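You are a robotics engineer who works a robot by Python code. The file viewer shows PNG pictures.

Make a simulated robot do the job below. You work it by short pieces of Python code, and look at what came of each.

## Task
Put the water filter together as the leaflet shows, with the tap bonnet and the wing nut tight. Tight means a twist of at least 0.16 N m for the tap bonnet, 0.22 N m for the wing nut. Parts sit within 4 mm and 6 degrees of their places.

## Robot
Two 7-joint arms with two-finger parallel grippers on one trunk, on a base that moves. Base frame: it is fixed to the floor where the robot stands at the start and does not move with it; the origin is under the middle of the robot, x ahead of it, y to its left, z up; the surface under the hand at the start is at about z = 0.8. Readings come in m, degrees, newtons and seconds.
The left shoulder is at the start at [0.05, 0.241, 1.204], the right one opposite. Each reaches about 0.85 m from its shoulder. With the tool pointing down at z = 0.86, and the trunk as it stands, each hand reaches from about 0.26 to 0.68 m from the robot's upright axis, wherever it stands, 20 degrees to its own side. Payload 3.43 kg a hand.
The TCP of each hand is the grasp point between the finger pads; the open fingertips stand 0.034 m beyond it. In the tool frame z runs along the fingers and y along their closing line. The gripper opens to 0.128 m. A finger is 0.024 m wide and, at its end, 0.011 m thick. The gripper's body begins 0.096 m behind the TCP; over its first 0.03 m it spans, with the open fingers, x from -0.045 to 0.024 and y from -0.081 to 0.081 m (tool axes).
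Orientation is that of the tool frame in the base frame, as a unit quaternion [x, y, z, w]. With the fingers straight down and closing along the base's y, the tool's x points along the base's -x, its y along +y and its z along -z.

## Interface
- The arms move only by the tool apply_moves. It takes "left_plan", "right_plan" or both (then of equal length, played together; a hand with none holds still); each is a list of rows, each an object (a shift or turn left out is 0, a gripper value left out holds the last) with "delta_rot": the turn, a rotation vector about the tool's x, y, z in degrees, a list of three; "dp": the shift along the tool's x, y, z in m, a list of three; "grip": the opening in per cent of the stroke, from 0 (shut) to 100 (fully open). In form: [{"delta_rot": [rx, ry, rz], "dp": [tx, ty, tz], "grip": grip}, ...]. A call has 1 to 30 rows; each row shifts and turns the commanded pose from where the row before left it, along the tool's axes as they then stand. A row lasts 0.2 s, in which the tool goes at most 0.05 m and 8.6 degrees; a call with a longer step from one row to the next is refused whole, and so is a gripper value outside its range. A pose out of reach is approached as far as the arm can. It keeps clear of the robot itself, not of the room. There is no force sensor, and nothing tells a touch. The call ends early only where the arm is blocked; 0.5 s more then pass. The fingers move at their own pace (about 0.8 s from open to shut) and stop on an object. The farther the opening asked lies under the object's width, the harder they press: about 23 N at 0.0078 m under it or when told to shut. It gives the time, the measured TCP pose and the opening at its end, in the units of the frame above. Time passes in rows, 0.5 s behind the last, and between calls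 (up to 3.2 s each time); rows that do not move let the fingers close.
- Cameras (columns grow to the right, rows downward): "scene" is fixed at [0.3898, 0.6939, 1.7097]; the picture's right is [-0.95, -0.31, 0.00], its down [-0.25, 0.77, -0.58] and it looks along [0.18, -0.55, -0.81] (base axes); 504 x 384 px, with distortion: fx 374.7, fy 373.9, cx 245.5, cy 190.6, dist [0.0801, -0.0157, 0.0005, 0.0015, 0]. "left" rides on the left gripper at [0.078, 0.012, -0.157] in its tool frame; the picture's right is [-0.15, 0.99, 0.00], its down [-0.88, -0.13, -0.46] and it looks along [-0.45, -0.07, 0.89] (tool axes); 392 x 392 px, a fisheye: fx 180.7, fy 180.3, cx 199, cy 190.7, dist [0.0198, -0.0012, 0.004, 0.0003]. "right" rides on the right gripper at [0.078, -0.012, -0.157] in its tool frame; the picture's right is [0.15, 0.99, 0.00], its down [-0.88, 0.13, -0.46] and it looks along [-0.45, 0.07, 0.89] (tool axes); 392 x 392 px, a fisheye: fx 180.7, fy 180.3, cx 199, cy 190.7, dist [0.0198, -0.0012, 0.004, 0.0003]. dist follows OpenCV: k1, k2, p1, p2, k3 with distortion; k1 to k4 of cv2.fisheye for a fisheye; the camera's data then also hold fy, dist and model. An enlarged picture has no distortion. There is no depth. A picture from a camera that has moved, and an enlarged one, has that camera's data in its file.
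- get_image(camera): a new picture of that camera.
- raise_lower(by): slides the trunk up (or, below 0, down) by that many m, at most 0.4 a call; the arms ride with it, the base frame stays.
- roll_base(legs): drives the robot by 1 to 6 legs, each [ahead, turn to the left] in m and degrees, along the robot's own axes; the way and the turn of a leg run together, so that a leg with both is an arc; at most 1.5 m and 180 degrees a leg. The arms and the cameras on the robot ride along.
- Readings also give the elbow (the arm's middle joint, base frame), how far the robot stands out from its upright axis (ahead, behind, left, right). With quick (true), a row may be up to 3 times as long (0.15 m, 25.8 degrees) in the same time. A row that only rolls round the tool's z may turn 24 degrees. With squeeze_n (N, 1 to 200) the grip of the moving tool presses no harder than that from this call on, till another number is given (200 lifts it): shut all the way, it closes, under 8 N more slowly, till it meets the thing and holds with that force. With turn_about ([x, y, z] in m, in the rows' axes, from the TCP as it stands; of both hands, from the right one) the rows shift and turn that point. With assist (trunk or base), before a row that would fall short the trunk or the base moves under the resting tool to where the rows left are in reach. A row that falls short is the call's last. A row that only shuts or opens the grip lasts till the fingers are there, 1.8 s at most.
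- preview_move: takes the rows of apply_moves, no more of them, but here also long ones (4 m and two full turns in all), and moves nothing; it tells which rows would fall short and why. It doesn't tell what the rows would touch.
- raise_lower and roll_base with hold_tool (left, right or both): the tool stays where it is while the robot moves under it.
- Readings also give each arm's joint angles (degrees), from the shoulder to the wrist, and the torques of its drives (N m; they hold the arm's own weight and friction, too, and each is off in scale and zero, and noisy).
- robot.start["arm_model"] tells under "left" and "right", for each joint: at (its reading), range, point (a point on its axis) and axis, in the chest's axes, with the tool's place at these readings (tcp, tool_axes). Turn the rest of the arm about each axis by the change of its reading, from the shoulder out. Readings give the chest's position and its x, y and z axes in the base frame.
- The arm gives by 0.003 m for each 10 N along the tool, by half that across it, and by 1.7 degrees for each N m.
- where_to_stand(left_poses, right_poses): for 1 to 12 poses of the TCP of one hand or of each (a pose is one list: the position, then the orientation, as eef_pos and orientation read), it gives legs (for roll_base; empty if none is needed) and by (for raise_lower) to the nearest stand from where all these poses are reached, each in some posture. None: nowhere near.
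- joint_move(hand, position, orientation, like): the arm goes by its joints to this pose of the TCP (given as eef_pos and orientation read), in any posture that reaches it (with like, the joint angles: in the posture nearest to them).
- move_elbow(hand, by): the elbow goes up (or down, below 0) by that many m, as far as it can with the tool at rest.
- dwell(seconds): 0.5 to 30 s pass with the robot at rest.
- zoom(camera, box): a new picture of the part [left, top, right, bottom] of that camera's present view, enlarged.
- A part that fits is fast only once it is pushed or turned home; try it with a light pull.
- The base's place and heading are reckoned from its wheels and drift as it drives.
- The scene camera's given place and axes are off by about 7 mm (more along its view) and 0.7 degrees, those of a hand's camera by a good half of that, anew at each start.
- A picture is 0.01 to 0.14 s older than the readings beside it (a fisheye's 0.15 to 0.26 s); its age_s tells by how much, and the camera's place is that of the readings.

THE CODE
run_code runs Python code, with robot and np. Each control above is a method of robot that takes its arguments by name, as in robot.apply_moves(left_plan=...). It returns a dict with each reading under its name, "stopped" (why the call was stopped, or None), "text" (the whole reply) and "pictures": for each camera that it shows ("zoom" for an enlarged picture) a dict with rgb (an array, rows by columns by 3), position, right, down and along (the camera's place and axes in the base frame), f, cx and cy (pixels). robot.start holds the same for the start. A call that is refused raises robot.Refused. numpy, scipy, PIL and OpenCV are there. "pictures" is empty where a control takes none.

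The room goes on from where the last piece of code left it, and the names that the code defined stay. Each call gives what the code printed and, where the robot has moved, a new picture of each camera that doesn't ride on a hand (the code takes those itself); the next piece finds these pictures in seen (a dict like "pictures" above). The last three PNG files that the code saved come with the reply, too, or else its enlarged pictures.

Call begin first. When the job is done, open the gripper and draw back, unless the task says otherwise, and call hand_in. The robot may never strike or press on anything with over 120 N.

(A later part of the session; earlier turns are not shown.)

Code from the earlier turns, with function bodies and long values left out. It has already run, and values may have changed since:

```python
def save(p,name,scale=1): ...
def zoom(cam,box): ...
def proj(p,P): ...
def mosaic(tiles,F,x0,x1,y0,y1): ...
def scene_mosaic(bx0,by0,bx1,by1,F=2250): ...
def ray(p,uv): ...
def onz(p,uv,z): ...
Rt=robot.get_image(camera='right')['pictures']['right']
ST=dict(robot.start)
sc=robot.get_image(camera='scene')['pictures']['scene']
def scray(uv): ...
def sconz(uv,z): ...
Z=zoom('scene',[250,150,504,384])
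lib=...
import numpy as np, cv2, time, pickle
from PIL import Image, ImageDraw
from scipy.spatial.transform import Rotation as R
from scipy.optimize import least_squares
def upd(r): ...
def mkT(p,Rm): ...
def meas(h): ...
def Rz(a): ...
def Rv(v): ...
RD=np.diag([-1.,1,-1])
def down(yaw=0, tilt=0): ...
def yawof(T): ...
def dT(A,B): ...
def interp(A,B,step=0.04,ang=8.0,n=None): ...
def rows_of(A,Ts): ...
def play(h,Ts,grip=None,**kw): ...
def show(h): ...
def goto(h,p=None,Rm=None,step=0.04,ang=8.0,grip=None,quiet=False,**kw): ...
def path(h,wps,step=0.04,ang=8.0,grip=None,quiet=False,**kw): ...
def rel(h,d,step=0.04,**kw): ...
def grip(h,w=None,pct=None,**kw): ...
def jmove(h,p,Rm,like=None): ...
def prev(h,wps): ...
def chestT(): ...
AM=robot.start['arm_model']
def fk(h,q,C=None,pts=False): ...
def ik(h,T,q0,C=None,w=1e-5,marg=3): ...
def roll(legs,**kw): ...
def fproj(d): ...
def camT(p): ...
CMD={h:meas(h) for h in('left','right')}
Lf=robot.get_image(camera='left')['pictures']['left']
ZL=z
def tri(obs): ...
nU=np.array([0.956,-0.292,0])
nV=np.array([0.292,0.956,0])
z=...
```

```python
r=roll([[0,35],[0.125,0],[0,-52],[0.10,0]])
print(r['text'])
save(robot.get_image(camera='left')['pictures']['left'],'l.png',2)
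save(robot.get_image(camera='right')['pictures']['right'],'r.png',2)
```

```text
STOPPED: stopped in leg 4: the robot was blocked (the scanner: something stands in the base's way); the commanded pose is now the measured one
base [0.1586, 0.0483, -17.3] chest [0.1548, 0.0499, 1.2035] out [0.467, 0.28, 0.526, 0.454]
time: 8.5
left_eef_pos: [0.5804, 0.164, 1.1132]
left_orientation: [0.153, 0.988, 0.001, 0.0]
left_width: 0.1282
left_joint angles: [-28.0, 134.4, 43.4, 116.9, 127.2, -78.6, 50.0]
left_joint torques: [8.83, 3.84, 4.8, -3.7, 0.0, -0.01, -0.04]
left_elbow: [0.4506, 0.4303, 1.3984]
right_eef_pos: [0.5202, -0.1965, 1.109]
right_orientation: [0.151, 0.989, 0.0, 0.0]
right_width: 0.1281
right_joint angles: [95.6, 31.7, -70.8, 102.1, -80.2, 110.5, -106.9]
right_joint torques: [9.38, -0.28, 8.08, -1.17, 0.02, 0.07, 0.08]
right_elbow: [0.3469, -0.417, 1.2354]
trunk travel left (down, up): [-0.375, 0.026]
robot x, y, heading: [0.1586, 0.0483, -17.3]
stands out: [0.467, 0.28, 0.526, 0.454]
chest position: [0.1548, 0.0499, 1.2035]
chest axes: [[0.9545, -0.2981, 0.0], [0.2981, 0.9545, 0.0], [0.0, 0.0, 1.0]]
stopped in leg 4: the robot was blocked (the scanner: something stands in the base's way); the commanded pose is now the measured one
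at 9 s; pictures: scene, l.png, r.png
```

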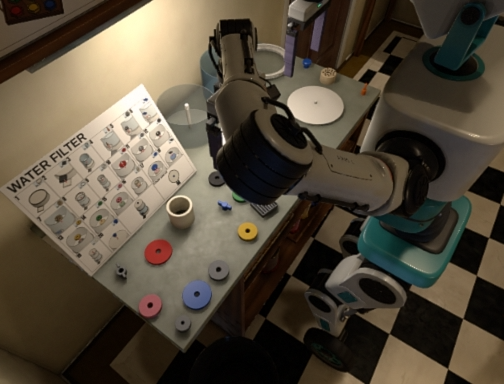

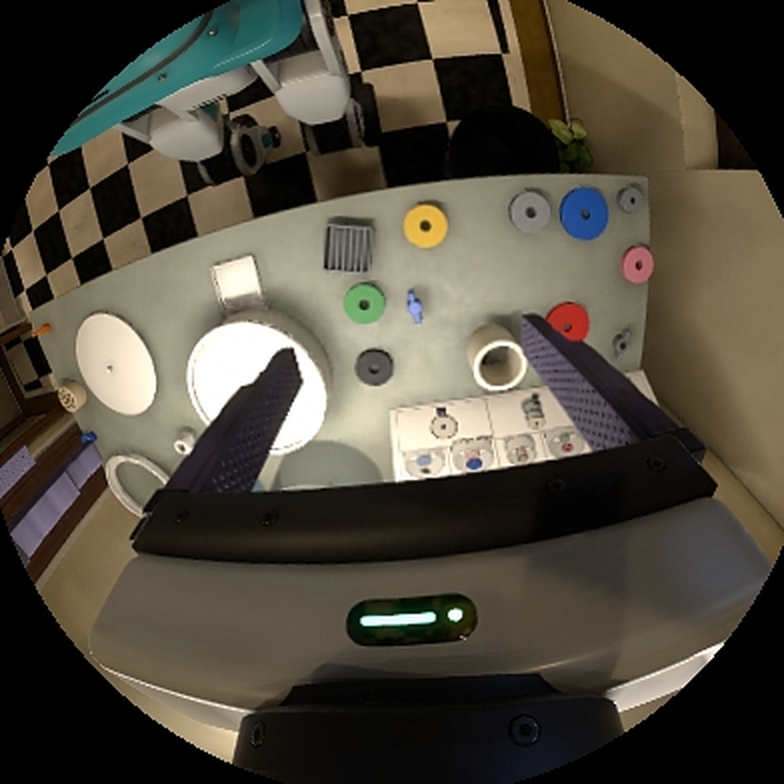

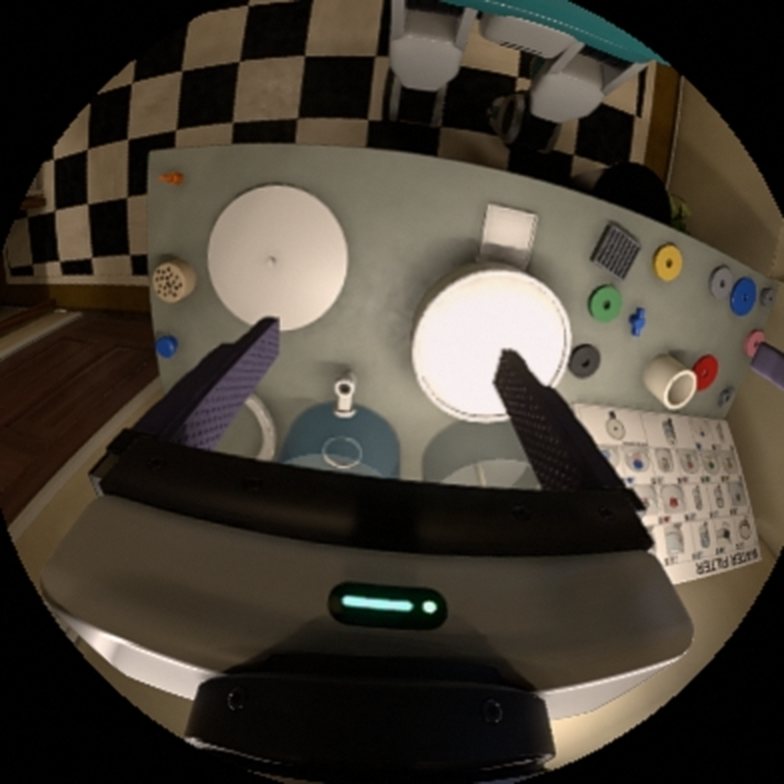

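```python
lib=r'''
def Tv(x): return mkT(x[:3],cv2.Rodrigues(np.asarray(x[3:6],float))[0])
def vT(T): return np.r_[T[:3,3],cv2.Rodrigues(T[:3,:3])[0].ravel()]
def campose(cam):
    if cam=='scene': return camT(sc)
    return meas(cam)@NOM[cam]
def snap(cam,P,half,out=None,up=None,mag=6):
    # virtual pinhole view centred on P, half = half width in m at P
    P=np.asarray(P,float)
    Tc=campose(cam)@Tv(XC[cam])
    d=Tc[:3,:3].T@(P-Tc[:3,3]);dist=np.linalg.norm(d);a=d/dist
    if up is None:
        upw=np.array([0,0,1.])+0.3*nU if cam=='scene' else None
    else: upw=np.asarray(up,float)
    dn=np.array([0,1.,0]) if upw is None else -Tc[:3,:3].T@upw
    x=np.cross(dn,a);x/=np.linalg.norm(x);y=np.cross(a,x);Rr=np.stack([x,y,a],1)
    t=half/dist
    f0=375 if cam=='scene' else 181
    if out is None: out=int(min(900,max(200,2*t*f0*mag)))
    F=out/2/t;c=(out-1)/2
    u,v=np.meshgrid((np.arange(out)-c)/F,(np.arange(out)-c)/F)
    D=np.stack([u,v,np.ones_like(u)],-1)@Rr.T
    Ds=D[::8,::8].reshape(-1,3)
    if cam=='scene':
        xy=Ds[:,:2]/Ds[:,2:];r2=(xy**2).sum(1,keepdims=True)
        px=xy*(1+0.0801*r2-0.0157*r2**2)*[374.7,373.9]+[245.5,190.6];Wd,Hd=504,384
    else: px=fproj(Ds);Wd,Hd=392,392
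    lo=np.maximum(px.min(0)-4,0);hi=np.minimum(px.max(0)+4,[Wd,Hd])
    m=min(mag,max(1.5,F/f0*1.1))
    tw,th=Wd/m,Hd/m
    def cs(l,h,w,Wm):
        if h-l<=w: return [float(np.clip((l+h)/2-w/2,0,Wm-w))]
        n=int(np.ceil((h-l-w)/(w*0.8)))+1
        return list(np.linspace(l,h-w,n))
    acc=np.zeros((out,out,3));ws=np.zeros((out,out));z=None
    for y0 in cs(lo[1],hi[1],th,Hd):
        for x0 in cs(lo[0],hi[0],tw,Wd):
            try: z1=zoom(cam,[x0,y0,min(Wd,x0+tw),min(Hd,y0+th)])
            except robot.Refused as e: continue
            z=z1
            zz=np.maximum(D[...,2],1e-3)
            mx=(D[...,0]/zz*z['f']+z['cx']).astype(np.float32);my=(D[...,1]/zz*z['f']+z['cy']).astype(np.float32)
            h,w=z['rgb'].shape[:2]
            wt=np.clip(np.minimum(np.minimum(mx,w-1-mx),np.minimum(my,h-1-my)),0,30)
            acc+=cv2.remap(np.ascontiguousarray(z['rgb']),mx,my,cv2.INTER_CUBIC)*wt[...,None];ws+=wt
    img=(acc/np.maximum(ws,1e-6)[...,None]).clip(0,255).astype(np.uint8)
    V=dict(rgb=img,cam=cam,Tn=camT(z),Rr=Rr,F=F,c=c,t=ST['time'])
    if cam!='scene': V['tool']=V['Tn']@np.linalg.inv(NOM[cam]);V['q']=ST[cam+'_joint angles']
    return V
def vpose(V,X=None):
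    X=XC if X is None else X
    T=V['Tn']@Tv(X[V['cam']])
    if 'dT' in V: T=V['dT']@T
    return T[:3,:3]@V['Rr'],T[:3,3]
def vproj(V,P,X=None):
    Rm,o=vpose(V,X);d=(np.asarray(P,float)-o)@Rm
    return d[...,:2]/d[...,2:]*V['F']+V['c']
def vray(V,uv):
    Rm,o=vpose(V);d=Rm@np.array([(uv[0]-V['c'])/V['F'],(uv[1]-V['c'])/V['F'],1.]);return o,d/np.linalg.norm(d)
def vz(V,uv,z):
    o,d=vray(V,uv);return o+d*(z-o[2])/d[2]
def vtri(obs):
    X,e=tri([vray(V,uv) for V,uv in obs]);return X,np.round(np.array(e)*1000,2)
def circ(c,r,n=90,Rm=None,a0=0,a1=360):
    a=np.radians(np.linspace(a0,a1,n,endpoint=(a1-a0)<360));P=np.stack([np.cos(a),np.sin(a),0*a],1)*r
    return np.asarray(c,float)+(P if Rm is None else P@Rm.T)
def draw(V,curves=(),scale=1,gamma=1,dots=True):
    im=V['rgb']
    if gamma!=1: im=(255*(im/255.)**gamma).astype(np.uint8)
    im=cv2.resize(im,None,fx=scale,fy=scale,interpolation=cv2.INTER_CUBIC) if scale!=1 else im.copy()
    cols=[(255,0,255),(0,255,255),(255,255,0),(0,255,0),(255,100,0),(255,255,255)]
    for i,C in enumerate(curves):
        uv=(vproj(V,np.atleast_2d(C))+.5)*scale-.5
        for p in uv:
            if np.all(np.abs(p)<5000): cv2.circle(im,(int(round(p[0]*16)),int(round(p[1]*16))),12 if len(uv)>1 else 32,cols[i%6],-1,cv2.LINE_AA,4)
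    return im
def sheet(ims,name='a.png',cols=3,size=None):
    ims=[i['rgb'] if isinstance(i,dict) else i for i in ims]
    if size: ims=[cv2.resize(i,(size,size),interpolation=cv2.INTER_CUBIC if i.shape[0]<size else cv2.INTER_AREA) for i in ims]
    h=max(i.shape[0] for i in ims);w=max(i.shape[1] for i in ims);cols=min(cols,len(ims));rows=(len(ims)+cols-1)//cols
    S=np.zeros((rows*h,cols*w,3),np.uint8)
    for k,i in enumerate(ims): S[k//cols*h:k//cols*h+i.shape[0],k%cols*w:k%cols*w+i.shape[1]]=i
    Image.fromarray(S).save(name)
'''
open('lib2.py','w').write(lib);exec(lib)
XC={k:np.zeros(6) for k in('left','right','scene')}
NOM={}
for h,p0,s in(('left',Lf,1),('right',Rt,-1)):
    p=robot.get_image(camera=h)['pictures'][h]
    A=np.linalg.inv(meas(h))@camT(p)
    B=np.linalg.inv(mkT(robot.start[h+'_eef_pos'],R.from_quat(robot.start[h+'_orientation']).as_matrix()))@camT(p0)
    print(A,B,sep='\n');NOM[h]=Tv((vT(A)+vT(B))/2)
OB=dict(black=[0.6865,0.0632,0.812],green=[0.5996,0.0944,0.812],yellow=[0.543,0.2087,0.812],grey=[0.579,0.3386,0.812],blue=[0.6075,0.4143,0.808],pink=[0.7026,0.475,0.812],red=[0.7502,0.337,0.806])
OB={k:np.array(v) for k,v in OB.items()}
t=time.time()
Vs=[snap('left',OB[k],0.045,out=400) for k in('black','green','yellow','grey','blue','pink')]
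print(time.time()-t)
sheet([draw(V,[OB[k]]) for V,k in zip(Vs,('black','green','yellow','grey','blue','pink'))])
```

```text
[[-0.144  -0.8809 -0.4508  0.0787]
 [ 0.9896 -0.1283 -0.0655  0.0113]
 [-0.0001 -0.4555  0.8902 -0.1567]
 [ 0.      0.      0.      1.    ]]
[[-0.1459 -0.8805 -0.4511  0.0777]
 [ 0.9893 -0.1297 -0.0669  0.0113]
 [ 0.0004 -0.456   0.89   -0.1549]
 [ 0.      0.      0.      1.    ]]
[[ 0.1468 -0.8803 -0.4512  0.0788]
 [ 0.9892  0.13    0.0683 -0.0113]
 [-0.0015 -0.4563  0.8898 -0.1562]
 [ 0.      0.      0.      1.    ]]
[[ 0.1469 -0.8798 -0.4522  0.0801]
 [ 0.9891  0.1296  0.0692 -0.012 ]
 [-0.0023 -0.4574  0.8892 -0.1557]
 [ 0.      0.      0.      1.    ]]
5.418924570083618
at 9 s; pictures: a.png
```

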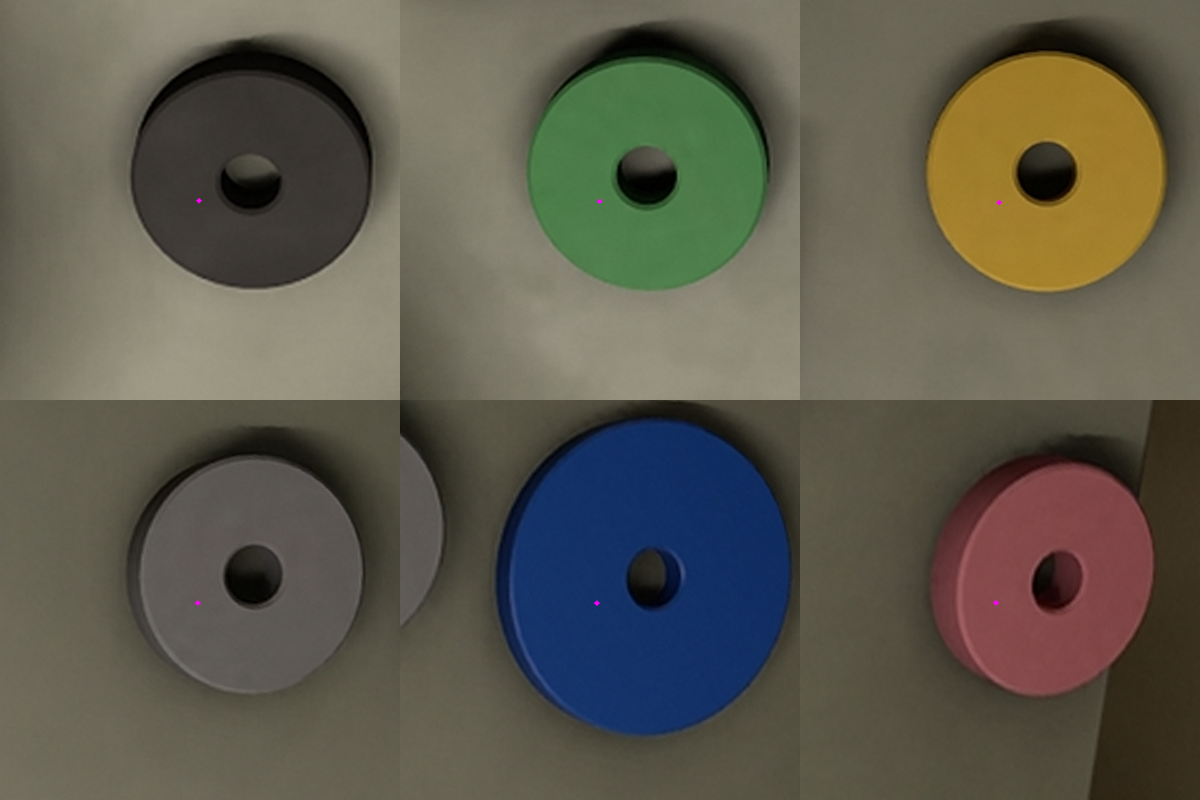

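```python
lib=r'''
def UV(u,v,z): return nU*u+nV*v+np.array([0,0,z])
def uvof(P): return np.array([P@nU,P@nV,P[2]])
def grads(V,s=1.0):
    k='g%.1f'%s
    if k not in V:
        im=cv2.GaussianBlur(np.sqrt(V['rgb'].astype(np.float32)+4)*16,(0,0),s)
        V[k]=(cv2.Sobel(im,cv2.CV_32F,1,0,ksize=3)/8,cv2.Sobel(im,cv2.CV_32F,0,1,ksize=3)/8)
    return V[k]
def samp(im,xy):
    sh=xy.shape[:-1];xy=xy.reshape(-1,2)
    from scipy.ndimage import map_coordinates
    o=np.stack([map_coordinates(im[...,c],[xy[:,1],xy[:,0]],order=1,mode='constant') for c in range(im.shape[2])],-1)
    return o.reshape(*sh,-1)
def normals(uv):
    t=np.gradient(uv,axis=0);t/=np.linalg.norm(t,axis=1,keepdims=True)+1e-12
    return np.stack([t[:,1],-t[:,0]],1)
def gmag(V,xy,n,s=1.0):
    gx,gy=grads(V,s)
    return np.linalg.norm(samp(gx,xy)*n[...,0:1]+samp(gy,xy)*n[...,1:2],axis=-1)
def coarse(V,curves,rng=80,st=2,s=2.0):
    uv=[vproj(V,C) for C in curves];n=np.vstack([normals(u) for u in uv]);uv=np.vstack(uv)
    gx,gy=grads(V,s);H,W=gx.shape[:2]
    o=np.arange(-rng,rng+1,st);acc=np.zeros((len(o),len(o)))
    for p,m in zip(uv,n):
        xs=np.clip(np.round(p[0]+o).astype(int),0,W-1);ys=np.clip(np.round(p[1]+o).astype(int),0,H-1)
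        a=gx[np.ix_(ys,xs)];b=gy[np.ix_(ys,xs)]
        acc+=np.sqrt(np.linalg.norm(a*m[0]+b*m[1],axis=-1))-0.7*np.sqrt(np.linalg.norm(a*m[1]-b*m[0],axis=-1))
    j,i=np.unravel_index(acc.argmax(),acc.shape)
    return np.array([o[i],o[j]],float),acc.max()/len(uv)
def edges(V,uv,rng=3,thr=1.0,s=1.0):
    n=normals(uv);ts=np.arange(-rng-0.5,rng+0.51,0.25)
    g=gmag(V,uv[:,None]+n[:,None]*ts[None,:,None],n[:,None],s)
    pk=(g[:,1:-1]>=g[:,:-2])&(g[:,1:-1]>=g[:,2:])
    sc_=np.where(pk,g[:,1:-1]*np.exp(-0.5*(ts[1:-1]/rng)**2),0);k=sc_.argmax(1)+1
    i=np.arange(len(uv));gm=g[i,k];ok=(sc_.max(1)>0)&(gm>thr)
    # centroid refinement
    t=np.zeros(len(uv))
    for j in i:
        a,b=max(0,k[j]-4),min(len(ts),k[j]+5);w=np.clip(g[j,a:b]-0.7*gm[j],0,None)+1e-9;t[j]=(w*ts[a:b]).sum()/w.sum()
    return uv+n*t[:,None],n,ok,gm
def fitshift(V,curves,rng=80):
    sh,score=coarse(V,curves,rng) if rng else (np.zeros(2),0)
    uv0=[vproj(V,C) for C in curves];cen=np.vstack(uv0).mean(0);k=np.zeros(len(curves))
    for r in(5,3,2):
        E=[edges(V,cen+(u-cen)*(1+kk)+sh,r) for u,kk in zip(uv0,k)]
        def f(x): return np.concatenate([(((cen+(u-cen)*(1+x[2+i])+x[:2])-e[0])*e[1]).sum(1)[e[2]] for i,(u,e) in enumerate(zip(uv0,E))]+[x[2:]*10])
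        s=least_squares(f,np.r_[sh,k],loss='soft_l1',f_scale=0.5);sh=s.x[:2];k=s.x[2:]
    return sh,k,np.median(np.abs(s.fun)),np.mean(np.concatenate([e[2] for e in E])),score
def fitmodel(Vs,model,x0,rngs=(6,3,2),prior=None,thr=1.0,verbose=True,s=1.0):
    # model(x,V)-> list of 3D curves
    x=np.array(x0,float)
    for r in rngs:
        E=[[edges(V,vproj(V,C),r,thr,s) for C in model(x,V)] for V in Vs]
        def f(x,split=False):
            o=[[((vproj(V,C)-e[0])*e[1]).sum(1)[e[2]] for C,e in zip(model(x,V),Ev)] for V,Ev in zip(Vs,E)]
            if split: return o
            o=[b for a in o for b in a]
            if prior is not None: o.append(np.asarray(prior(x)))
            return np.concatenate(o)
        s_=least_squares(f,x,loss='cauchy',f_scale=0.7,x_scale='jac');x=s_.x
    if verbose: print('  fit',x,'res',[[('%.2f/%d'%(np.median(np.abs(b)),len(b)) if len(b) else '-') for b in a] for a in f(x,True)])
    return x
def visible(h,P):
    T=meas(h);p=T[:3,:3].T@(P-T[:3,3]);c=NOM[h][:3,3]
    if p[2]<-0.09: return False
    q=c+(p-c)*(-0.096-c[2])/(p[2]-c[2])
    if q[0]<0.028: return False
    d=NOM[h][:3,:3].T@(p-c)
    return np.degrees(np.arccos(d[2]/np.linalg.norm(d)))<58
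'''
open('lib3.py','w').write(lib);exec(lib)
YW=-17.3
RAD=dict(black=.027,green=.027,yellow=.027,grey=.027,pink=.027,blue=.036,red=.036)
def discC(k,P=None): 
    P=OB[k] if P is None else P
    return [circ(P,RAD[k],60),circ(P,0.0068,30)]
for V,k in zip(Vs,('black','green','yellow','grey','blue','pink')):
    sh,kk,res,fr,sco=fitshift(V,discC(k));P=vz(V,vproj(V,OB[k])+sh,OB[k][2]);print(k,sh,kk,res,fr,sco,P-OB[k]);OB[k]=P
OB['red']=OB['red']+[-0.006,0.011,0]
CAL=[]
def calshot(h,keys=None):
    rec=dict(h=h,cmd=CMD[h].copy(),meas=meas(h),q=np.array(ST[h+'_joint angles']),C=chestT(),obs={},tq=np.array(ST[h+'_joint torques']))
    for k in keys or RAD:
        if not visible(h,OB[k]): continue
        V=snap(h,OB[k],0.045,out=400)
        sh,kk,res,fr,sco=fitshift(V,discC(k),50)
        rec['Tn']=V['Tn']
        rec['obs'][k]=(V,vproj(V,OB[k])+sh,res,fr,sco,kk)
    CAL.append(rec)
    print(' '.join('%s %.2f %.2f %.1f|'%(k,o[2],o[3],o[4]) for k,o in rec['obs'].items()))
calshot('left')
print(prev('left',[(UV(.52,.42,.98),down(YW)),(UV(.52,.42,.98),down(YW+60)),(UV(.52,.42,.98),down(YW+120)),(UV(.52,.42,.98),down(YW-60))]))
goto('left',UV(.52,.42,.98),down(YW));calshot('left')
goto('left',UV(.52,.42,.98),down(YW+60));calshot('left')
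```

```text
black [ 51.5344 -19.0343] [ 0.0116 -0.002 ] 0.3662207128536626 0.9888888888888889 3.131615923879239 [0.0009 0.0126 0.    ]
green [ 47.0072 -26.1607] [0.0134 0.0003] 0.23765826053916594 1.0 2.805123500348805 [-0.0005  0.0124  0.    ]
yellow [ 47.8741 -30.8804] [ 0.0033 -0.0141] 0.1724421767301776 0.9666666666666667 3.4175506989125903 [-0.0019  0.0127  0.    ]
grey [ 55.2123 -28.0787] [-0.0164  0.0002] 0.49676609264416294 0.9888888888888889 2.8737362988738098 [-0.0023  0.0144  0.    ]
blue [ 56.9437 -24.8094] [-0.0094 -0.0037] 0.61324586225396 1.0 2.6517555867215137 [-0.0021  0.0152  0.    ]
pink [ 61.4068 -22.133 ] [-0.0116 -0.0071] 0.5132428643636124 0.9888888888888889 2.9876527168483977 [-0.0007  0.0169  0.    ]
black 0.14 0.99 3.3| green 0.13 0.99 3.0| yellow 0.13 0.99 3.5| grey 0.51 1.00 3.3| pink 0.29 1.00 3.2| blue 0.43 1.00 2.7| red 0.68 0.82 2.1|
every row is in reach
left pos [0.6195 0.2511 0.9759] yaw -17.6 z [-0.002  0.    -1.   ] err mm [-0.3  1.4 -4.1] deg [ 0.02  0.11 -0.31] w 0.1282 q [-37 121  27 119 106 -67  42]
black 0.38 0.79 1.8| green 0.14 0.93 2.9| yellow 0.12 0.99 3.4| grey 0.69 1.00 3.1| pink 0.20 1.00 3.0| blue 0.35 0.99 2.5| red 0.38 0.78 1.5|
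left pos [0.6202 0.2509 0.9816] yaw 43.3 z [-0.001  0.002 -1.   ] err mm [0.4 1.2 1.6] deg [0.11 0.04 0.58] w 0.1282 q [-34 125  22 119 109 -63 101]
black 0.21 0.99 3.4| green 0.16 1.00 3.1| yellow 0.09 1.00 3.5| grey 0.40 0.94 2.7| blue 0.84 0.70 1.2| red 0.20 0.97 2.9|
at 12 s; pictures: scene, 089_zoom.png, 090_zoom.png, 091_zoom.png
```

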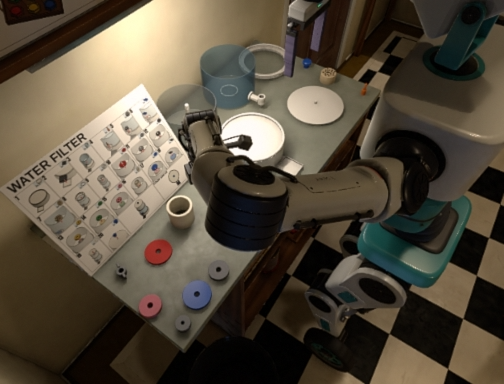

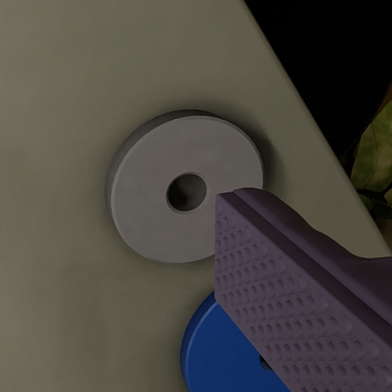

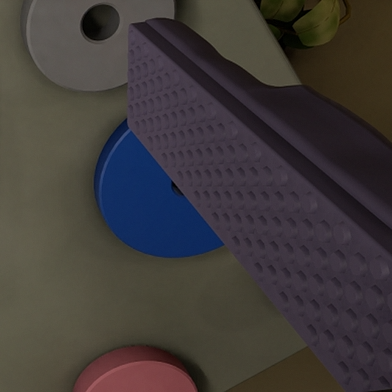

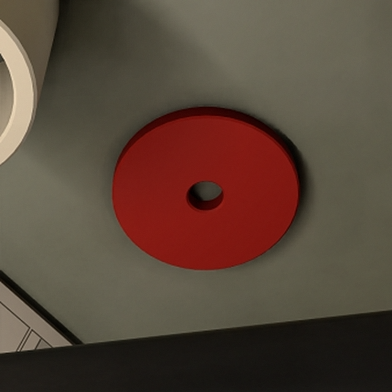

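```python
def dwell(s=0.5): return upd(robot.dwell(seconds=s))
def rep(h):
    p=robot.get_image(camera=h)['pictures'][h]
    Tc=camT(p)@np.linalg.inv(NOM[h])
    print('t',ST['time'],'meas',*[a.round(2) for a in dT(CMD[h],meas(h))],'cam',*[a.round(2) for a in dT(CMD[h],Tc)],'fk',*[a.round(2) for a in dT(CMD[h],fk(h,ST[h+'_joint angles']))],ST['chest position'])
rep('left')
for i in range(3): dwell();rep('left')
for d in ([0,0,.03],[0,0,-.03],[0.03,0,0],[-0.03,0,0]):
    rel('left',d,quiet=True);rep('left');dwell();rep('left');dwell(1);rep('left')
sheet([robot.get_image(camera='left')['pictures']['left']])
```

```text
t 12.1 meas [0.44 1.22 1.6 ] [0.11 0.04 0.58] cam [1.56 0.27 1.15] [0.06 0.03 0.42] fk [0.68 1.62 0.99] [0.12 0.1  0.41] [0.1559, 0.0513, 1.2045]
t 12.6 meas [-0.06  1.52  1.4 ] [0.11 0.04 0.22] cam [0.26 1.39 2.89] [0.15 0.05 0.22] fk [0.36 1.92 0.85] [0.12 0.07 0.29] [0.1559, 0.0512, 1.2045]
t 13.1 meas [-0.06  1.52  1.4 ] [0.11 0.04 0.22] cam [0.19 1.33 2.99] [0.13 0.05 0.2 ] fk [0.62 1.42 1.28] [0.06 0.   0.24] [0.1559, 0.0512, 1.2045]
t 13.6 meas [-0.06  1.52  1.4 ] [0.11 0.04 0.22] cam [0.18 1.42 2.88] [0.13 0.05 0.2 ] fk [0.62 1.52 1.28] [0.06 0.   0.24] [0.1559, 0.0513, 1.2045]
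t 14.2 meas [-1.66  0.22 -0.5 ] [-0.11 -0.04  0.22] cam [-1.23  2.51 -0.1 ] [0.13 0.03 0.28] fk [-0.68  2.2  -1.7 ] [0.   0.04 0.29] [0.1559, 0.0513, 1.2044]
t 14.7 meas [-1.46  0.72 -0.6 ] [0.11 0.04 0.37] cam [-1.04  3.02 -0.33] [0.2 0.1 0.3] fk [-0.16  2.64 -1.37] [0.08 0.04 0.27] [0.156, 0.0512, 1.2045]
t 15.7 meas [-1.56  0.72 -0.7 ] [-0.   -0.    0.12] cam [-1.13  3.03 -0.32] [0.2  0.1  0.29] fk [-0.17  2.73 -1.2 ] [0.16 0.01 0.22] [0.1559, 0.0513, 1.2045]
t 16.3 meas [-1.36  2.92 -0.1 ] [0.07 0.15 0.37] cam [-0.8   1.18  1.3 ] [0.21 0.09 0.16] fk [-0.41  2.98  0.62] [0.23 0.14 0.24] [0.1558, 0.0512, 1.2045]
t 16.8 meas [-1.26  2.92  0.1 ] [0.11 0.04 0.37] cam [-0.82  1.13  1.43] [0.15 0.03 0.15] fk [-0.57  2.34  0.87] [0.04 0.07 0.22] [0.1558, 0.0512, 1.2045]
t 17.8 meas [-1.16  2.92  0.1 ] [0.11 0.04 0.37] cam [-0.7   1.09  1.52] [0.14 0.02 0.15] fk [-0.12  2.32  1.41] [ 0.01 -0.02  0.22] [0.1559, 0.0513, 1.2045]
t 18.4 meas [0.74 3.12 0.  ] [0.02 0.26 0.22] cam [0.13 2.33 0.85] [0.06 0.21 0.1 ] fk [ 1.28  2.66 -0.29] [0.05 0.19 0.25] [0.1558, 0.0513, 1.2044]
t 18.9 meas [0.64 3.22 0.2 ] [-0.04  0.11  0.22] cam [0.52 0.77 0.42] [0.08 0.16 0.27] fk [ 0.86  2.86 -0.51] [0.04 0.1  0.2 ] [0.1558, 0.0513, 1.2045]
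t 19.9 meas [0.64 3.22 0.2 ] [0.11 0.04 0.22] cam [0.52 0.65 0.41] [0.07 0.16 0.28] fk [1.6  2.96 0.08] [ 0.07 -0.07  0.26] [0.1559, 0.0513, 1.2045]
t 20.5 meas [-0.06 -0.18  1.  ] [ 0.04 -0.11  0.37] cam [-1.01 -0.08  1.11] [ 0.02 -0.05  0.28] fk [-0.36  0.49  0.35] [ 0.02 -0.15  0.28] [0.156, 0.0513, 1.2045]
t 21.0 meas [-0.16 -0.28  0.2 ] [-0.   -0.    0.22] cam [-0.43  0.5   2.11] [0.04 0.05 0.22] fk [-0.11  1.13  0.72] [ 0.08 -0.01  0.34] [0.156, 0.0512, 1.2045]
t 22.0 meas [-0.26 -0.28  0.1 ] [-0.   -0.    0.22] cam [-0.57  0.6   2.1 ] [0.04 0.06 0.21] fk [-0.19  1.23  0.76] [ 0.08 -0.01  0.24] [0.1559, 0.0513, 1.2045]
at 22 s; pictures: scene, a.png
```

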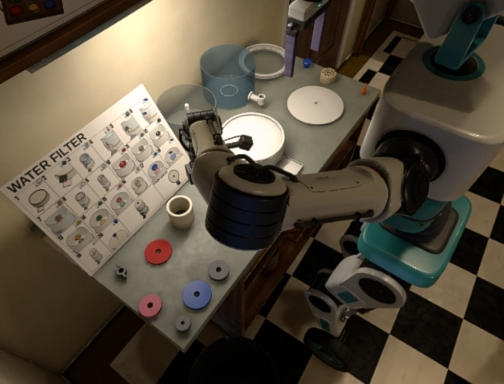

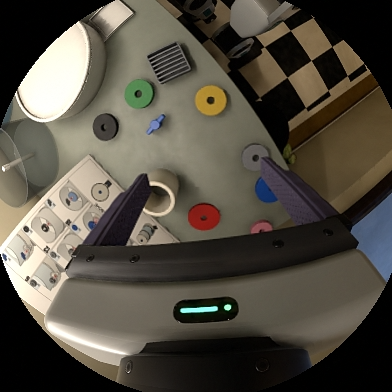

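```python
CAL=CAL[:1]
def cs(h,u,v,z,yaw,tilt=0,roll_=0,keys=None):
    goto(h,UV(u,v,z),down(YW+yaw,tilt)@Rv([roll_,0,0]));dwell();calshot(h,keys)
calshot('left')
cs('left',.52,.44,.95,110)
cs('left',.50,.46,.93,80,20)
cs('left',.50,.44,.93,20,25)
cs('left',.50,.42,.92,0,0,20)
cs('left',.52,.46,.92,-10,0,-20)
cs('left',.53,.44,.94,-60,0)
cs('left',.53,.40,.95,-100,10)
cs('left',.55,.36,.93,-20,-15)
cs('left',.58,.36,1.10,0,0)
sheet([robot.get_image(camera='left')['pictures']['left']])
```

```text
black 0.23 0.99 3.3| green 0.18 1.00 3.1| yellow 0.08 1.00 3.6| grey 0.30 0.93 2.6| blue 0.93 0.77 1.2| red 0.20 0.97 2.9|
left pos [0.6262 0.2692 0.9491] yaw 92.9 z [ 0.004  0.002 -1.   ] err mm [ 0.6  0.4 -0.9] deg [ 0.09 -0.24  0.22] w 0.1282 q [-34 127  14 118 109 -56 148]
black 0.38 1.00 3.3| green 0.27 1.00 3.1| yellow 0.34 1.00 3.5| grey 0.42 0.98 2.5| blue 0.48 0.91 2.1| red 0.44 0.78 1.2|
left pos [0.6132 0.2934 0.9304] yaw 62.6 z [ 0.162  0.302 -0.939] err mm [ 0.9 -0.4  0.4] deg [-0.12 -0.3  -0.09] w 0.1282 q [-42 134  18 127  84 -62 145]
yellow 0.15 1.00 3.5| grey 0.55 1.00 2.1| pink 0.64 0.81 1.9| blue 0.65 0.87 2.1| red 0.28 0.92 2.2|
left pos [0.6078 0.2753 0.9299] yaw 2.9 z [ 0.421  0.024 -0.907] err mm [ 1.3  0.7 -0.1] deg [0.19 0.05 0.16] w 0.1282 q [-28 126  -1 142  52 -47 106]
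black 0.26 1.00 3.7| green 0.21 1.00 3.5| yellow 0.15 1.00 3.2| grey 0.31 0.98 2.7| pink 0.34 1.00 2.6| blue 0.36 1.00 2.4| red 0.28 0.98 3.0|
left pos [0.6007 0.2555 0.9191] yaw -17.3 z [-0.102 -0.329 -0.939] err mm [ 0.1 -0.  -0.9] deg [-0.16  0.01  0.01] w 0.1282 q [-32 114   7 115 122 -49  17]
black 0.19 1.00 3.6| green 0.16 0.91 2.8| yellow 0.12 1.00 3.3| grey 0.88 1.00 2.6| pink 0.26 0.98 3.0| blue 0.44 1.00 2.6|
left pos [0.631  0.2864 0.9215] yaw -27.0 z [ 0.157  0.306 -0.939] err mm [-0.4 -1.5  1.5] deg [ 0.11 -0.08  0.3 ] w 0.1282 q [-44 141  15 122  88 -56  54]
green 0.23 0.89 3.1| yellow 0.12 1.00 3.3| grey 0.61 1.00 3.0| pink 0.20 0.99 2.8| blue 0.28 1.00 2.5| red 0.48 0.98 2.9|
left pos [0.6347 0.2653 0.9401] yaw -77.2 z [ 0.  0. -1.] err mm [-0.5 -0.6  0.1] deg [-0.    0.    0.05] w 0.1282 q [-41 123  22 115 105 -59 -21]
green 0.25 1.00 3.2| yellow 0.35 0.83 2.2| grey 0.65 1.00 3.1| pink 0.23 1.00 2.9| blue 0.50 1.00 2.5| red 0.36 1.00 3.0|
left pos [0.6232 0.2283 0.9486] yaw -117.2 z [-0.075 -0.156 -0.985] err mm [-0.3  0.7 -1.4] deg [-0.07 -0.23  0.14] w 0.1282 q [-45 119  30 114 112 -61 -65]
black 0.59 0.70 1.0| green 0.45 1.00 2.7| yellow 0.38 1.00 2.1| grey 0.48 1.00 2.4| blue 0.51 0.84 2.0| red 0.50 0.80 1.8|
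left pos [0.6323 0.1836 0.9297] yaw -37.1 z [-0.207  0.157 -0.966] err mm [ 1.4  0.  -0.3] deg [0.07 0.01 0.24] w 0.1282 q [-59 144  36 100 120 -69  22]
green 0.20 0.94 2.8| yellow 0.15 1.00 3.2| grey 0.34 1.00 2.7| pink 0.49 0.99 2.6| blue 0.19 1.00 2.4| red 0.48 0.99 3.0|
left pos [0.6583 0.1776 1.1022] yaw -17.1 z [ 0.  0. -1.] err mm [-1.3  2.8  2.2] deg [0.   0.   0.16] w 0.1282 q [-37 136  43 102 124 -80  40]
black 0.12 1.00 3.3| green 0.15 1.00 3.1| yellow 0.14 1.00 3.6| grey 0.45 1.00 3.3| pink 0.27 1.00 3.3| blue 0.40 1.00 2.7| red 0.31 0.99 3.0|
at 42 s; pictures: scene, a.png
```

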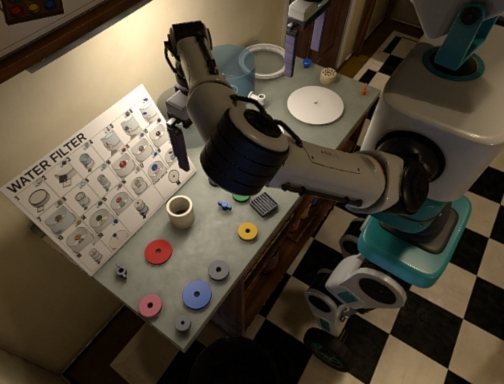

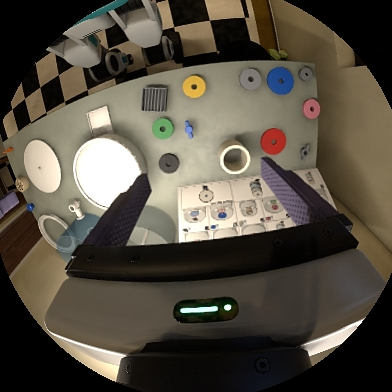

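```python
# nominal camera mount: mean over the records
def renom(h):
    xs=[vT(np.linalg.inv(r['meas'])@r['Tn']) for r in CAL if r['h']==h]
    print(h,np.mean(xs,0),np.std(xs,0));return Tv(np.mean(xs,0))
NOM['left']=renom('left');NOM['left'][:3,3]=[0.078,0.012,-0.157]
def three(r):
    h=r['h'];Tc=r['Tn']@np.linalg.inv(NOM[h]);return r['meas'],Tc,fk(h,r['q'],r['C'])
for r in CAL:
    m,c,f=three(r);print(*[a.round(2) for a in dT(m,c)],*[a.round(2) for a in dT(m,f)],*[a.round(2) for a in dT(c,f)])
def fused(r):
    m,c,f=three(r);return mkT(0.2*m[:3,3]+0.2*c[:3,3]+0.6*f[:3,3],c[:3,:3])
def BA(recs,hands,sp=0.0004,sr=np.radians(0.04),scene_obs=None):
    keys=sorted({k for r in recs for k in r['obs']})
    obs=[(i,keys.index(k),o[0],o[1],0.4+o[2]) for i,r in enumerate(recs) for k,o in r['obs'].items() if o[4]>2.3 and o[3]>0.9]
    T0=[fused(r) for r in recs];nh=len(hands);nk=len(keys)
    def un(x): return {h:x[6*i:6*i+6] for i,h in enumerate(hands)},x[6*nh:6*nh+3*nk].reshape(-1,3),x[6*nh+3*nk:].reshape(-1,6)
    def f(x,raw=False):
        X,P,D=un(x);Tc=[T0[i]@Tv(D[i])@NOM[r['h']]@Tv(X[r['h']]) for i,r in enumerate(recs)];o=[]
        for i,k,V,uv,s in obs:
            d=(P[k]-Tc[i][:3,3])@Tc[i][:3,:3]@V['Rr'];e=d[:2]/d[2]*V['F']+V['c']-uv
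            o.append(e if raw else e/s)
        if raw: return np.array(o)
        return np.r_[np.concatenate(o),(D/np.r_[[sp]*3,[sr]*3]).ravel()]
    x0=np.r_[np.concatenate([XC[h] for h in hands]),np.concatenate([OB[k] for k in keys]),np.zeros(6*len(recs))]
    s=least_squares(f,x0,loss='soft_l1',f_scale=1.5,x_scale=1e-3)
    X,P,D=un(s.x);cov=np.linalg.inv(s.jac.T@s.jac);sd=np.sqrt(np.diag(cov))
    e=f(s.x,True);print('px rms',np.sqrt((e**2).mean()),'med',np.median(np.abs(e)),len(e))
    for i,h in enumerate(hands): print(h,X[h][:3]*1000,np.degrees(X[h][3:]),'sd',sd[6*i:6*i+3]*1000,np.degrees(sd[6*i+3:6*i+6]))
    for k,p in zip(keys,P): print(k,p)
    return X,dict(zip(keys,P)),[T0[i]@Tv(D[i]) for i in range(len(recs))]
X,Pn,Tt=BA(CAL,['left'])
for r,T in zip(CAL,Tt):
    m,c,f=three(r);print(*[a.round(2) for b in(m,c,f,r['cmd']) for a in dT(T,b)[:1]],dT(T,c)[1].round(2))
```

```text
left [ 0.0779  0.0113 -0.1569 -0.3506 -0.4057  1.6823] [0.0008 0.0007 0.0012 0.0016 0.0014 0.0015]
[-0.86 -0.23 -0.4 ] [0.   0.04 0.15] [-0.45  0.11  0.4 ] [-0.14  0.01  0.17] [0.42 0.34 0.8 ] [-0.14 -0.04  0.03]
[-0.05  0.23  0.73] [0.   0.07 0.08] [0.07 1.51 0.66] [ 0.08 -0.01  0.02] [ 0.12  1.28 -0.06] [ 0.08 -0.08 -0.06]
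[0.78 0.5  0.75] [-0.12  0.07  0.13] [ 0.16 -0.08  1.52] [-0.02  0.01 -0.01] [-0.62 -0.58  0.77] [ 0.1  -0.06 -0.14]
[-0.24 -0.15 -0.87] [ 0.18  0.02 -0.09] [-0.18  0.19  0.56] [ 0.19 -0.1  -0.05] [0.06 0.34 1.43] [ 0.01 -0.12  0.04]
[-0.58 -1.    1.4 ] [-0.02 -0.02 -0.08] [-1.43 -0.2   1.36] [ 0.04 -0.06 -0.07] [-0.86  0.8  -0.03] [ 0.06 -0.04  0.01]
[ 0.17 -0.37  0.26] [ 0.02 -0.1  -0.01] [0.46 1.25 0.78] [ 0.07 -0.08  0.03] [0.29 1.63 0.52] [0.04 0.02 0.04]
[ 0.46  1.08 -2.49] [-0.02  0.11  0.01] [-0.86  1.49 -1.33] [-0.04  0.01 -0.07] [-1.32  0.41  1.16] [-0.02 -0.1  -0.07]
[-1.25 -1.38 -0.42] [ 0.02 -0.03 -0.13] [1.4  0.83 0.98] [-0.03 -0.12  0.07] [2.64 2.21 1.39] [-0.05 -0.09  0.2 ]
[-0.81 -0.86  1.62] [ 0.14  0.02 -0.09] [0.23 0.75 2.18] [-0.03 -0.05 -0.01] [1.04 1.61 0.57] [-0.17 -0.07  0.08]
[-1.71 -0.77 -0.  ] [-0.11 -0.02  0.11] [-0.63  1.18  0.79] [-0.15 -0.06 -0.01] [1.08 1.96 0.79] [-0.03 -0.04 -0.11]
[-0.31 -1.81 -0.7 ] [ 0.03 -0.09  0.  ] [-0.04 -0.35 -0.24] [ 0.02 -0.09  0.06] [0.27 1.46 0.46] [-0.01  0.    0.05]
px rms 0.27221090969660694 med 0.14097879646675437 54
left [-5.2132  1.4015  4.5357] [ 0.0422 -0.2912 -0.1707] sd [0.4013 0.5162 0.7117] [0.0544 0.0782 0.0981]
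black [0.6872 0.0691 0.8129]
blue [0.6052 0.4197 0.8081]
green [0.5992 0.0996 0.8126]
grey [0.5769 0.3443 0.8118]
pink [0.7002 0.4811 0.8121]
red [0.748  0.3444 0.8078]
yellow [0.5418 0.2136 0.8122]
[-0.43 -0.34 -0.37] [-1.3  -0.57 -0.77] [-0.88 -0.23  0.03] [-0.43 -0.34 -0.37] [-0.01  0.03 -0.02]
[ 0.37 -0.42 -0.59] [ 0.31 -0.19  0.14] [0.44 1.09 0.07] [ 0.63 -0.14 -0.69] [ 0.02 -0.01  0.03]
[-0.4  -0.26 -0.65] [0.37 0.24 0.1 ] [-0.25 -0.34  0.87] [-1.   -0.76  0.15] [-0.    0.01  0.02]
[ 0.28  0.02 -0.16] [ 0.04 -0.13 -1.03] [0.1  0.21 0.41] [-0.8   0.28 -0.46] [ 0. -0.  0.]
[ 1.2   0.41 -0.45] [ 0.63 -0.59  0.95] [-0.23  0.21  0.91] [-0.02 -0.25 -0.35] [-0.01 -0.    0.01]
[-0.83 -0.8  -0.32] [-0.66 -1.17 -0.05] [-0.37  0.46  0.46] [-0.59 -0.68  0.38] [ 0.01  0.01 -0.02]
[-0.2  -1.53  0.94] [ 0.26 -0.46 -1.55] [-1.06 -0.05 -0.38] [ 0.54 -0.01 -0.56] [-0.02  0.01  0.02]
[-0.54 -0.43 -0.87] [-1.79 -1.81 -1.28] [0.85 0.4  0.11] [-0.38 -0.25 -0.77] [-0.01  0.   -0.06]
[ 0.51 -0.17 -1.75] [-0.31 -1.03 -0.13] [0.73 0.58 0.43] [ 0.79 -0.83 -0.35] [ 0.   -0.01  0.  ]
[ 1.06 -0.51 -0.67] [-0.65 -1.29 -0.67] [0.43 0.67 0.12] [-0.12 -0.75 -0.07] [-0.   -0.01  0.05]
[0.41 0.9  0.35] [ 0.1  -0.91 -0.35] [0.37 0.55 0.11] [ 1.61 -3.1  -1.55] [ 0.01 -0.02 -0.07]
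at 42 s; pictures: none, as the robot has not moved
```

```python
XC['left']=X['left'];OB.update(Pn)
print(prev('left',[(UV(.45,.68,1.0),down(YW))]))
goto('left',UV(.45,.68,1.0),down(YW))
CMD['right']=meas('right')
print(prev('right',[(UV(.52,.2,1.0),down(YW)),(UV(.52,.22,.96),down(YW+60)),(UV(.52,.22,.96),down(YW+110)),(UV(.52,.22,.96),down(YW-80))]))
calshot('right')
cs('right',.52,.2,1.0,0)
```

```text
every row is in reach
left pos [0.6305 0.5208 0.999 ] yaw -17.2 z [-0.    -0.002 -1.   ] err mm [ 1.7  2.1 -1. ] deg [-0.11  0.02  0.05] w 0.1282 q [ -25   74   46   96   77 -110   -6]
right hand would fall short: row 3, 4 (row 3: joint 7 at its end (1 is at the shoulder); short by 0.0 m and 30.0 degrees; another posture of the arm reaches the last pose; with assist the robot looks for a place from which the rows are in reach)
black 0.38 1.00 3.1| green 0.32 0.99 2.8| yellow 0.51 1.00 3.1| grey 0.56 0.78 1.9| pink 0.46 0.99 2.3| blue 0.70 0.99 2.4| red 0.52 0.90 2.3|
right pos [0.5537 0.0406 1.0023] yaw -17.4 z [-0.003 -0.004 -1.   ] err mm [-1.8  1.2  2.3] deg [-0.21  0.15 -0.06] w 0.1281 q [ 93  -6 -88  82 -87  93 -92]
black 0.38 1.00 3.1| green 0.26 1.00 2.8| yellow 0.25 0.99 3.2| grey 0.31 1.00 2.8| pink 0.43 1.00 2.5| blue 0.43 1.00 2.5| red 0.38 0.99 2.7|
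at 47 s; pictures: scene, 276_zoom.png, 277_zoom.png, 278_zoom.png
```

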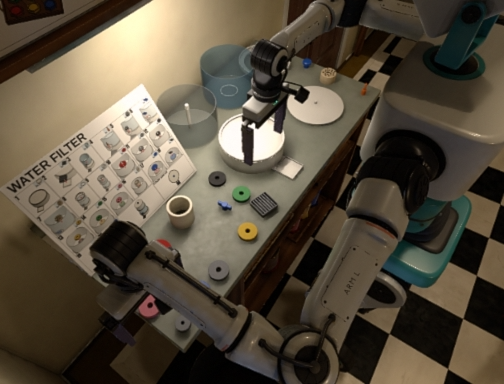

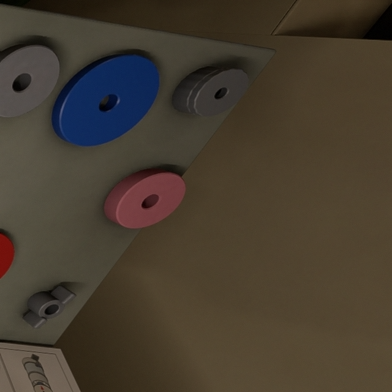

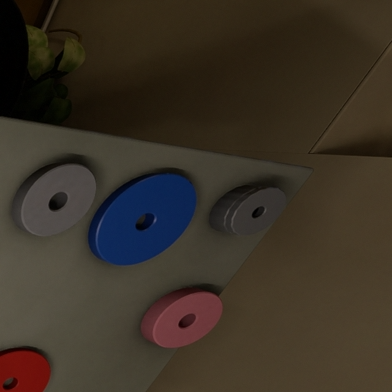

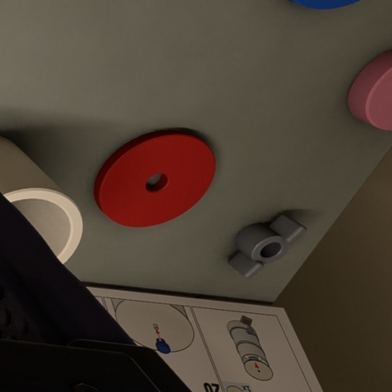

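```python
cs('right',.52,.25,.96,55)
cs('right',.50,.27,.94,10,15)
cs('right',.48,.30,.93,-10,0,-15)
cs('right',.50,.25,.95,-60,0)
cs('right',.50,.27,.95,-110,0)
cs('right',.50,.24,.96,-150,10)
cs('right',.52,.22,1.0,-90,-10)
cs('right',.52,.20,1.08,-30,0)
NOM['right']=renom('right');NOM['right'][:3,3]=[0.078,-0.012,-0.157]
SM={}
for k in RAD: SM[k]=snap('scene',OB[k],0.06,out=300)
sheet([draw(SM[k],discC(k)) for k in RAD],cols=4)
```

```text
right pos [0.5692 0.0889 0.9598] yaw 37.9 z [ 0.004 -0.001 -1.   ] err mm [-0.9  1.7 -0.2] deg [-0.03 -0.25  0.22] w 0.1281 q [  89  -16  -91   70  -90   89 -149]
black 0.21 0.97 2.8| green 0.19 0.99 2.9| yellow 0.16 0.72 1.6| grey 0.40 0.70 0.7|
right pos [0.5582 0.1134 0.9383] yaw -7.5 z [ 0.256 -0.031 -0.966] err mm [ 1.4  1.3 -1.7] deg [ 0.18  0.01 -0.2 ] w 0.1281 q [  90  -18  -97   83 -104   84  -88]
black 0.35 1.00 3.5| green 0.33 1.00 3.1| yellow 0.27 0.99 3.1| grey 0.38 0.98 2.6| pink 0.59 0.99 2.3| blue 0.51 0.99 2.5| red 0.34 0.67 1.4|
right pos [0.5458 0.1481 0.9302] yaw -27.6 z [ 0.114  0.233 -0.966] err mm [-0.7  1.5  0.2] deg [ 0.22  0.31 -0.19] w 0.1281 q [  82  -13  -91   82 -102   75  -74]
green 0.45 1.00 3.0| yellow 0.29 0.96 3.2| grey 0.40 0.99 2.7| pink 0.63 0.97 2.4| blue 0.68 0.99 2.5| red 0.43 0.86 2.0|
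right pos [0.5513 0.0934 0.9503] yaw -77.4 z [-0.003  0.003 -1.   ] err mm [0.3 0.4 0.3] deg [ 0.14  0.18 -0.11] w 0.1281 q [ 84 -15 -88  74 -96  92 -31]
black 0.46 0.71 1.3| green 0.23 1.00 2.9| yellow 0.12 0.97 3.3| grey 0.43 1.00 2.7| red 0.42 0.97 2.6|
time: 56.9
left_eef_pos: [0.6309, 0.521, 0.9992]
left_orientation: [0.15, 0.989, 0.0, -0.001]
left_width: 0.1282
left_joint angles: [-26.6, 74.9, 46.5, 95.7, 77.7, -109.7, -5.5]
left_joint torques: [4.62, 11.9, 6.09, 0.92, 0.0, 0.0, -0.04]
left_elbow: [0.3498, 0.5604, 1.1378]
right_eef_pos: [0.5568, 0.1056, 0.9511]
right_orientation: [0.818, 0.575, 0.001, -0.002]
right_width: 0.1281
right_joint angles: [84.2, -17.8, -87.3, 70.8, -96.5, 92.3, 0.8]
right_joint torques: [8.93, -1.15, 8.15, 0.93, -0.07, -0.11, 0.1]
right_elbow: [0.4409, -0.1728, 1.1753]
right hand out of reach, approached as far a
Traceback (most recent call last):
  File "code16", line 6, in <module>
    cs('right',.50,.27,.95,-110,0)
    ~~^^^^^^^^^^^^^^^^^^^^^^^^^^^^
  File "code13", line 4, in cs
    goto(h,UV(u,v,z),down(YW+yaw,tilt)@Rv([roll_,0,0]));dwell();calshot(h,keys)
    ~~~~^^^^^^^^^^^^^^^^^^^^^^^^^^^^^^^^^^^^^^^^^^^^^^^
RuntimeError: stopped
at 57 s; pictures: scene, 312_zoom.png, 313_zoom.png, 314_zoom.png
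```

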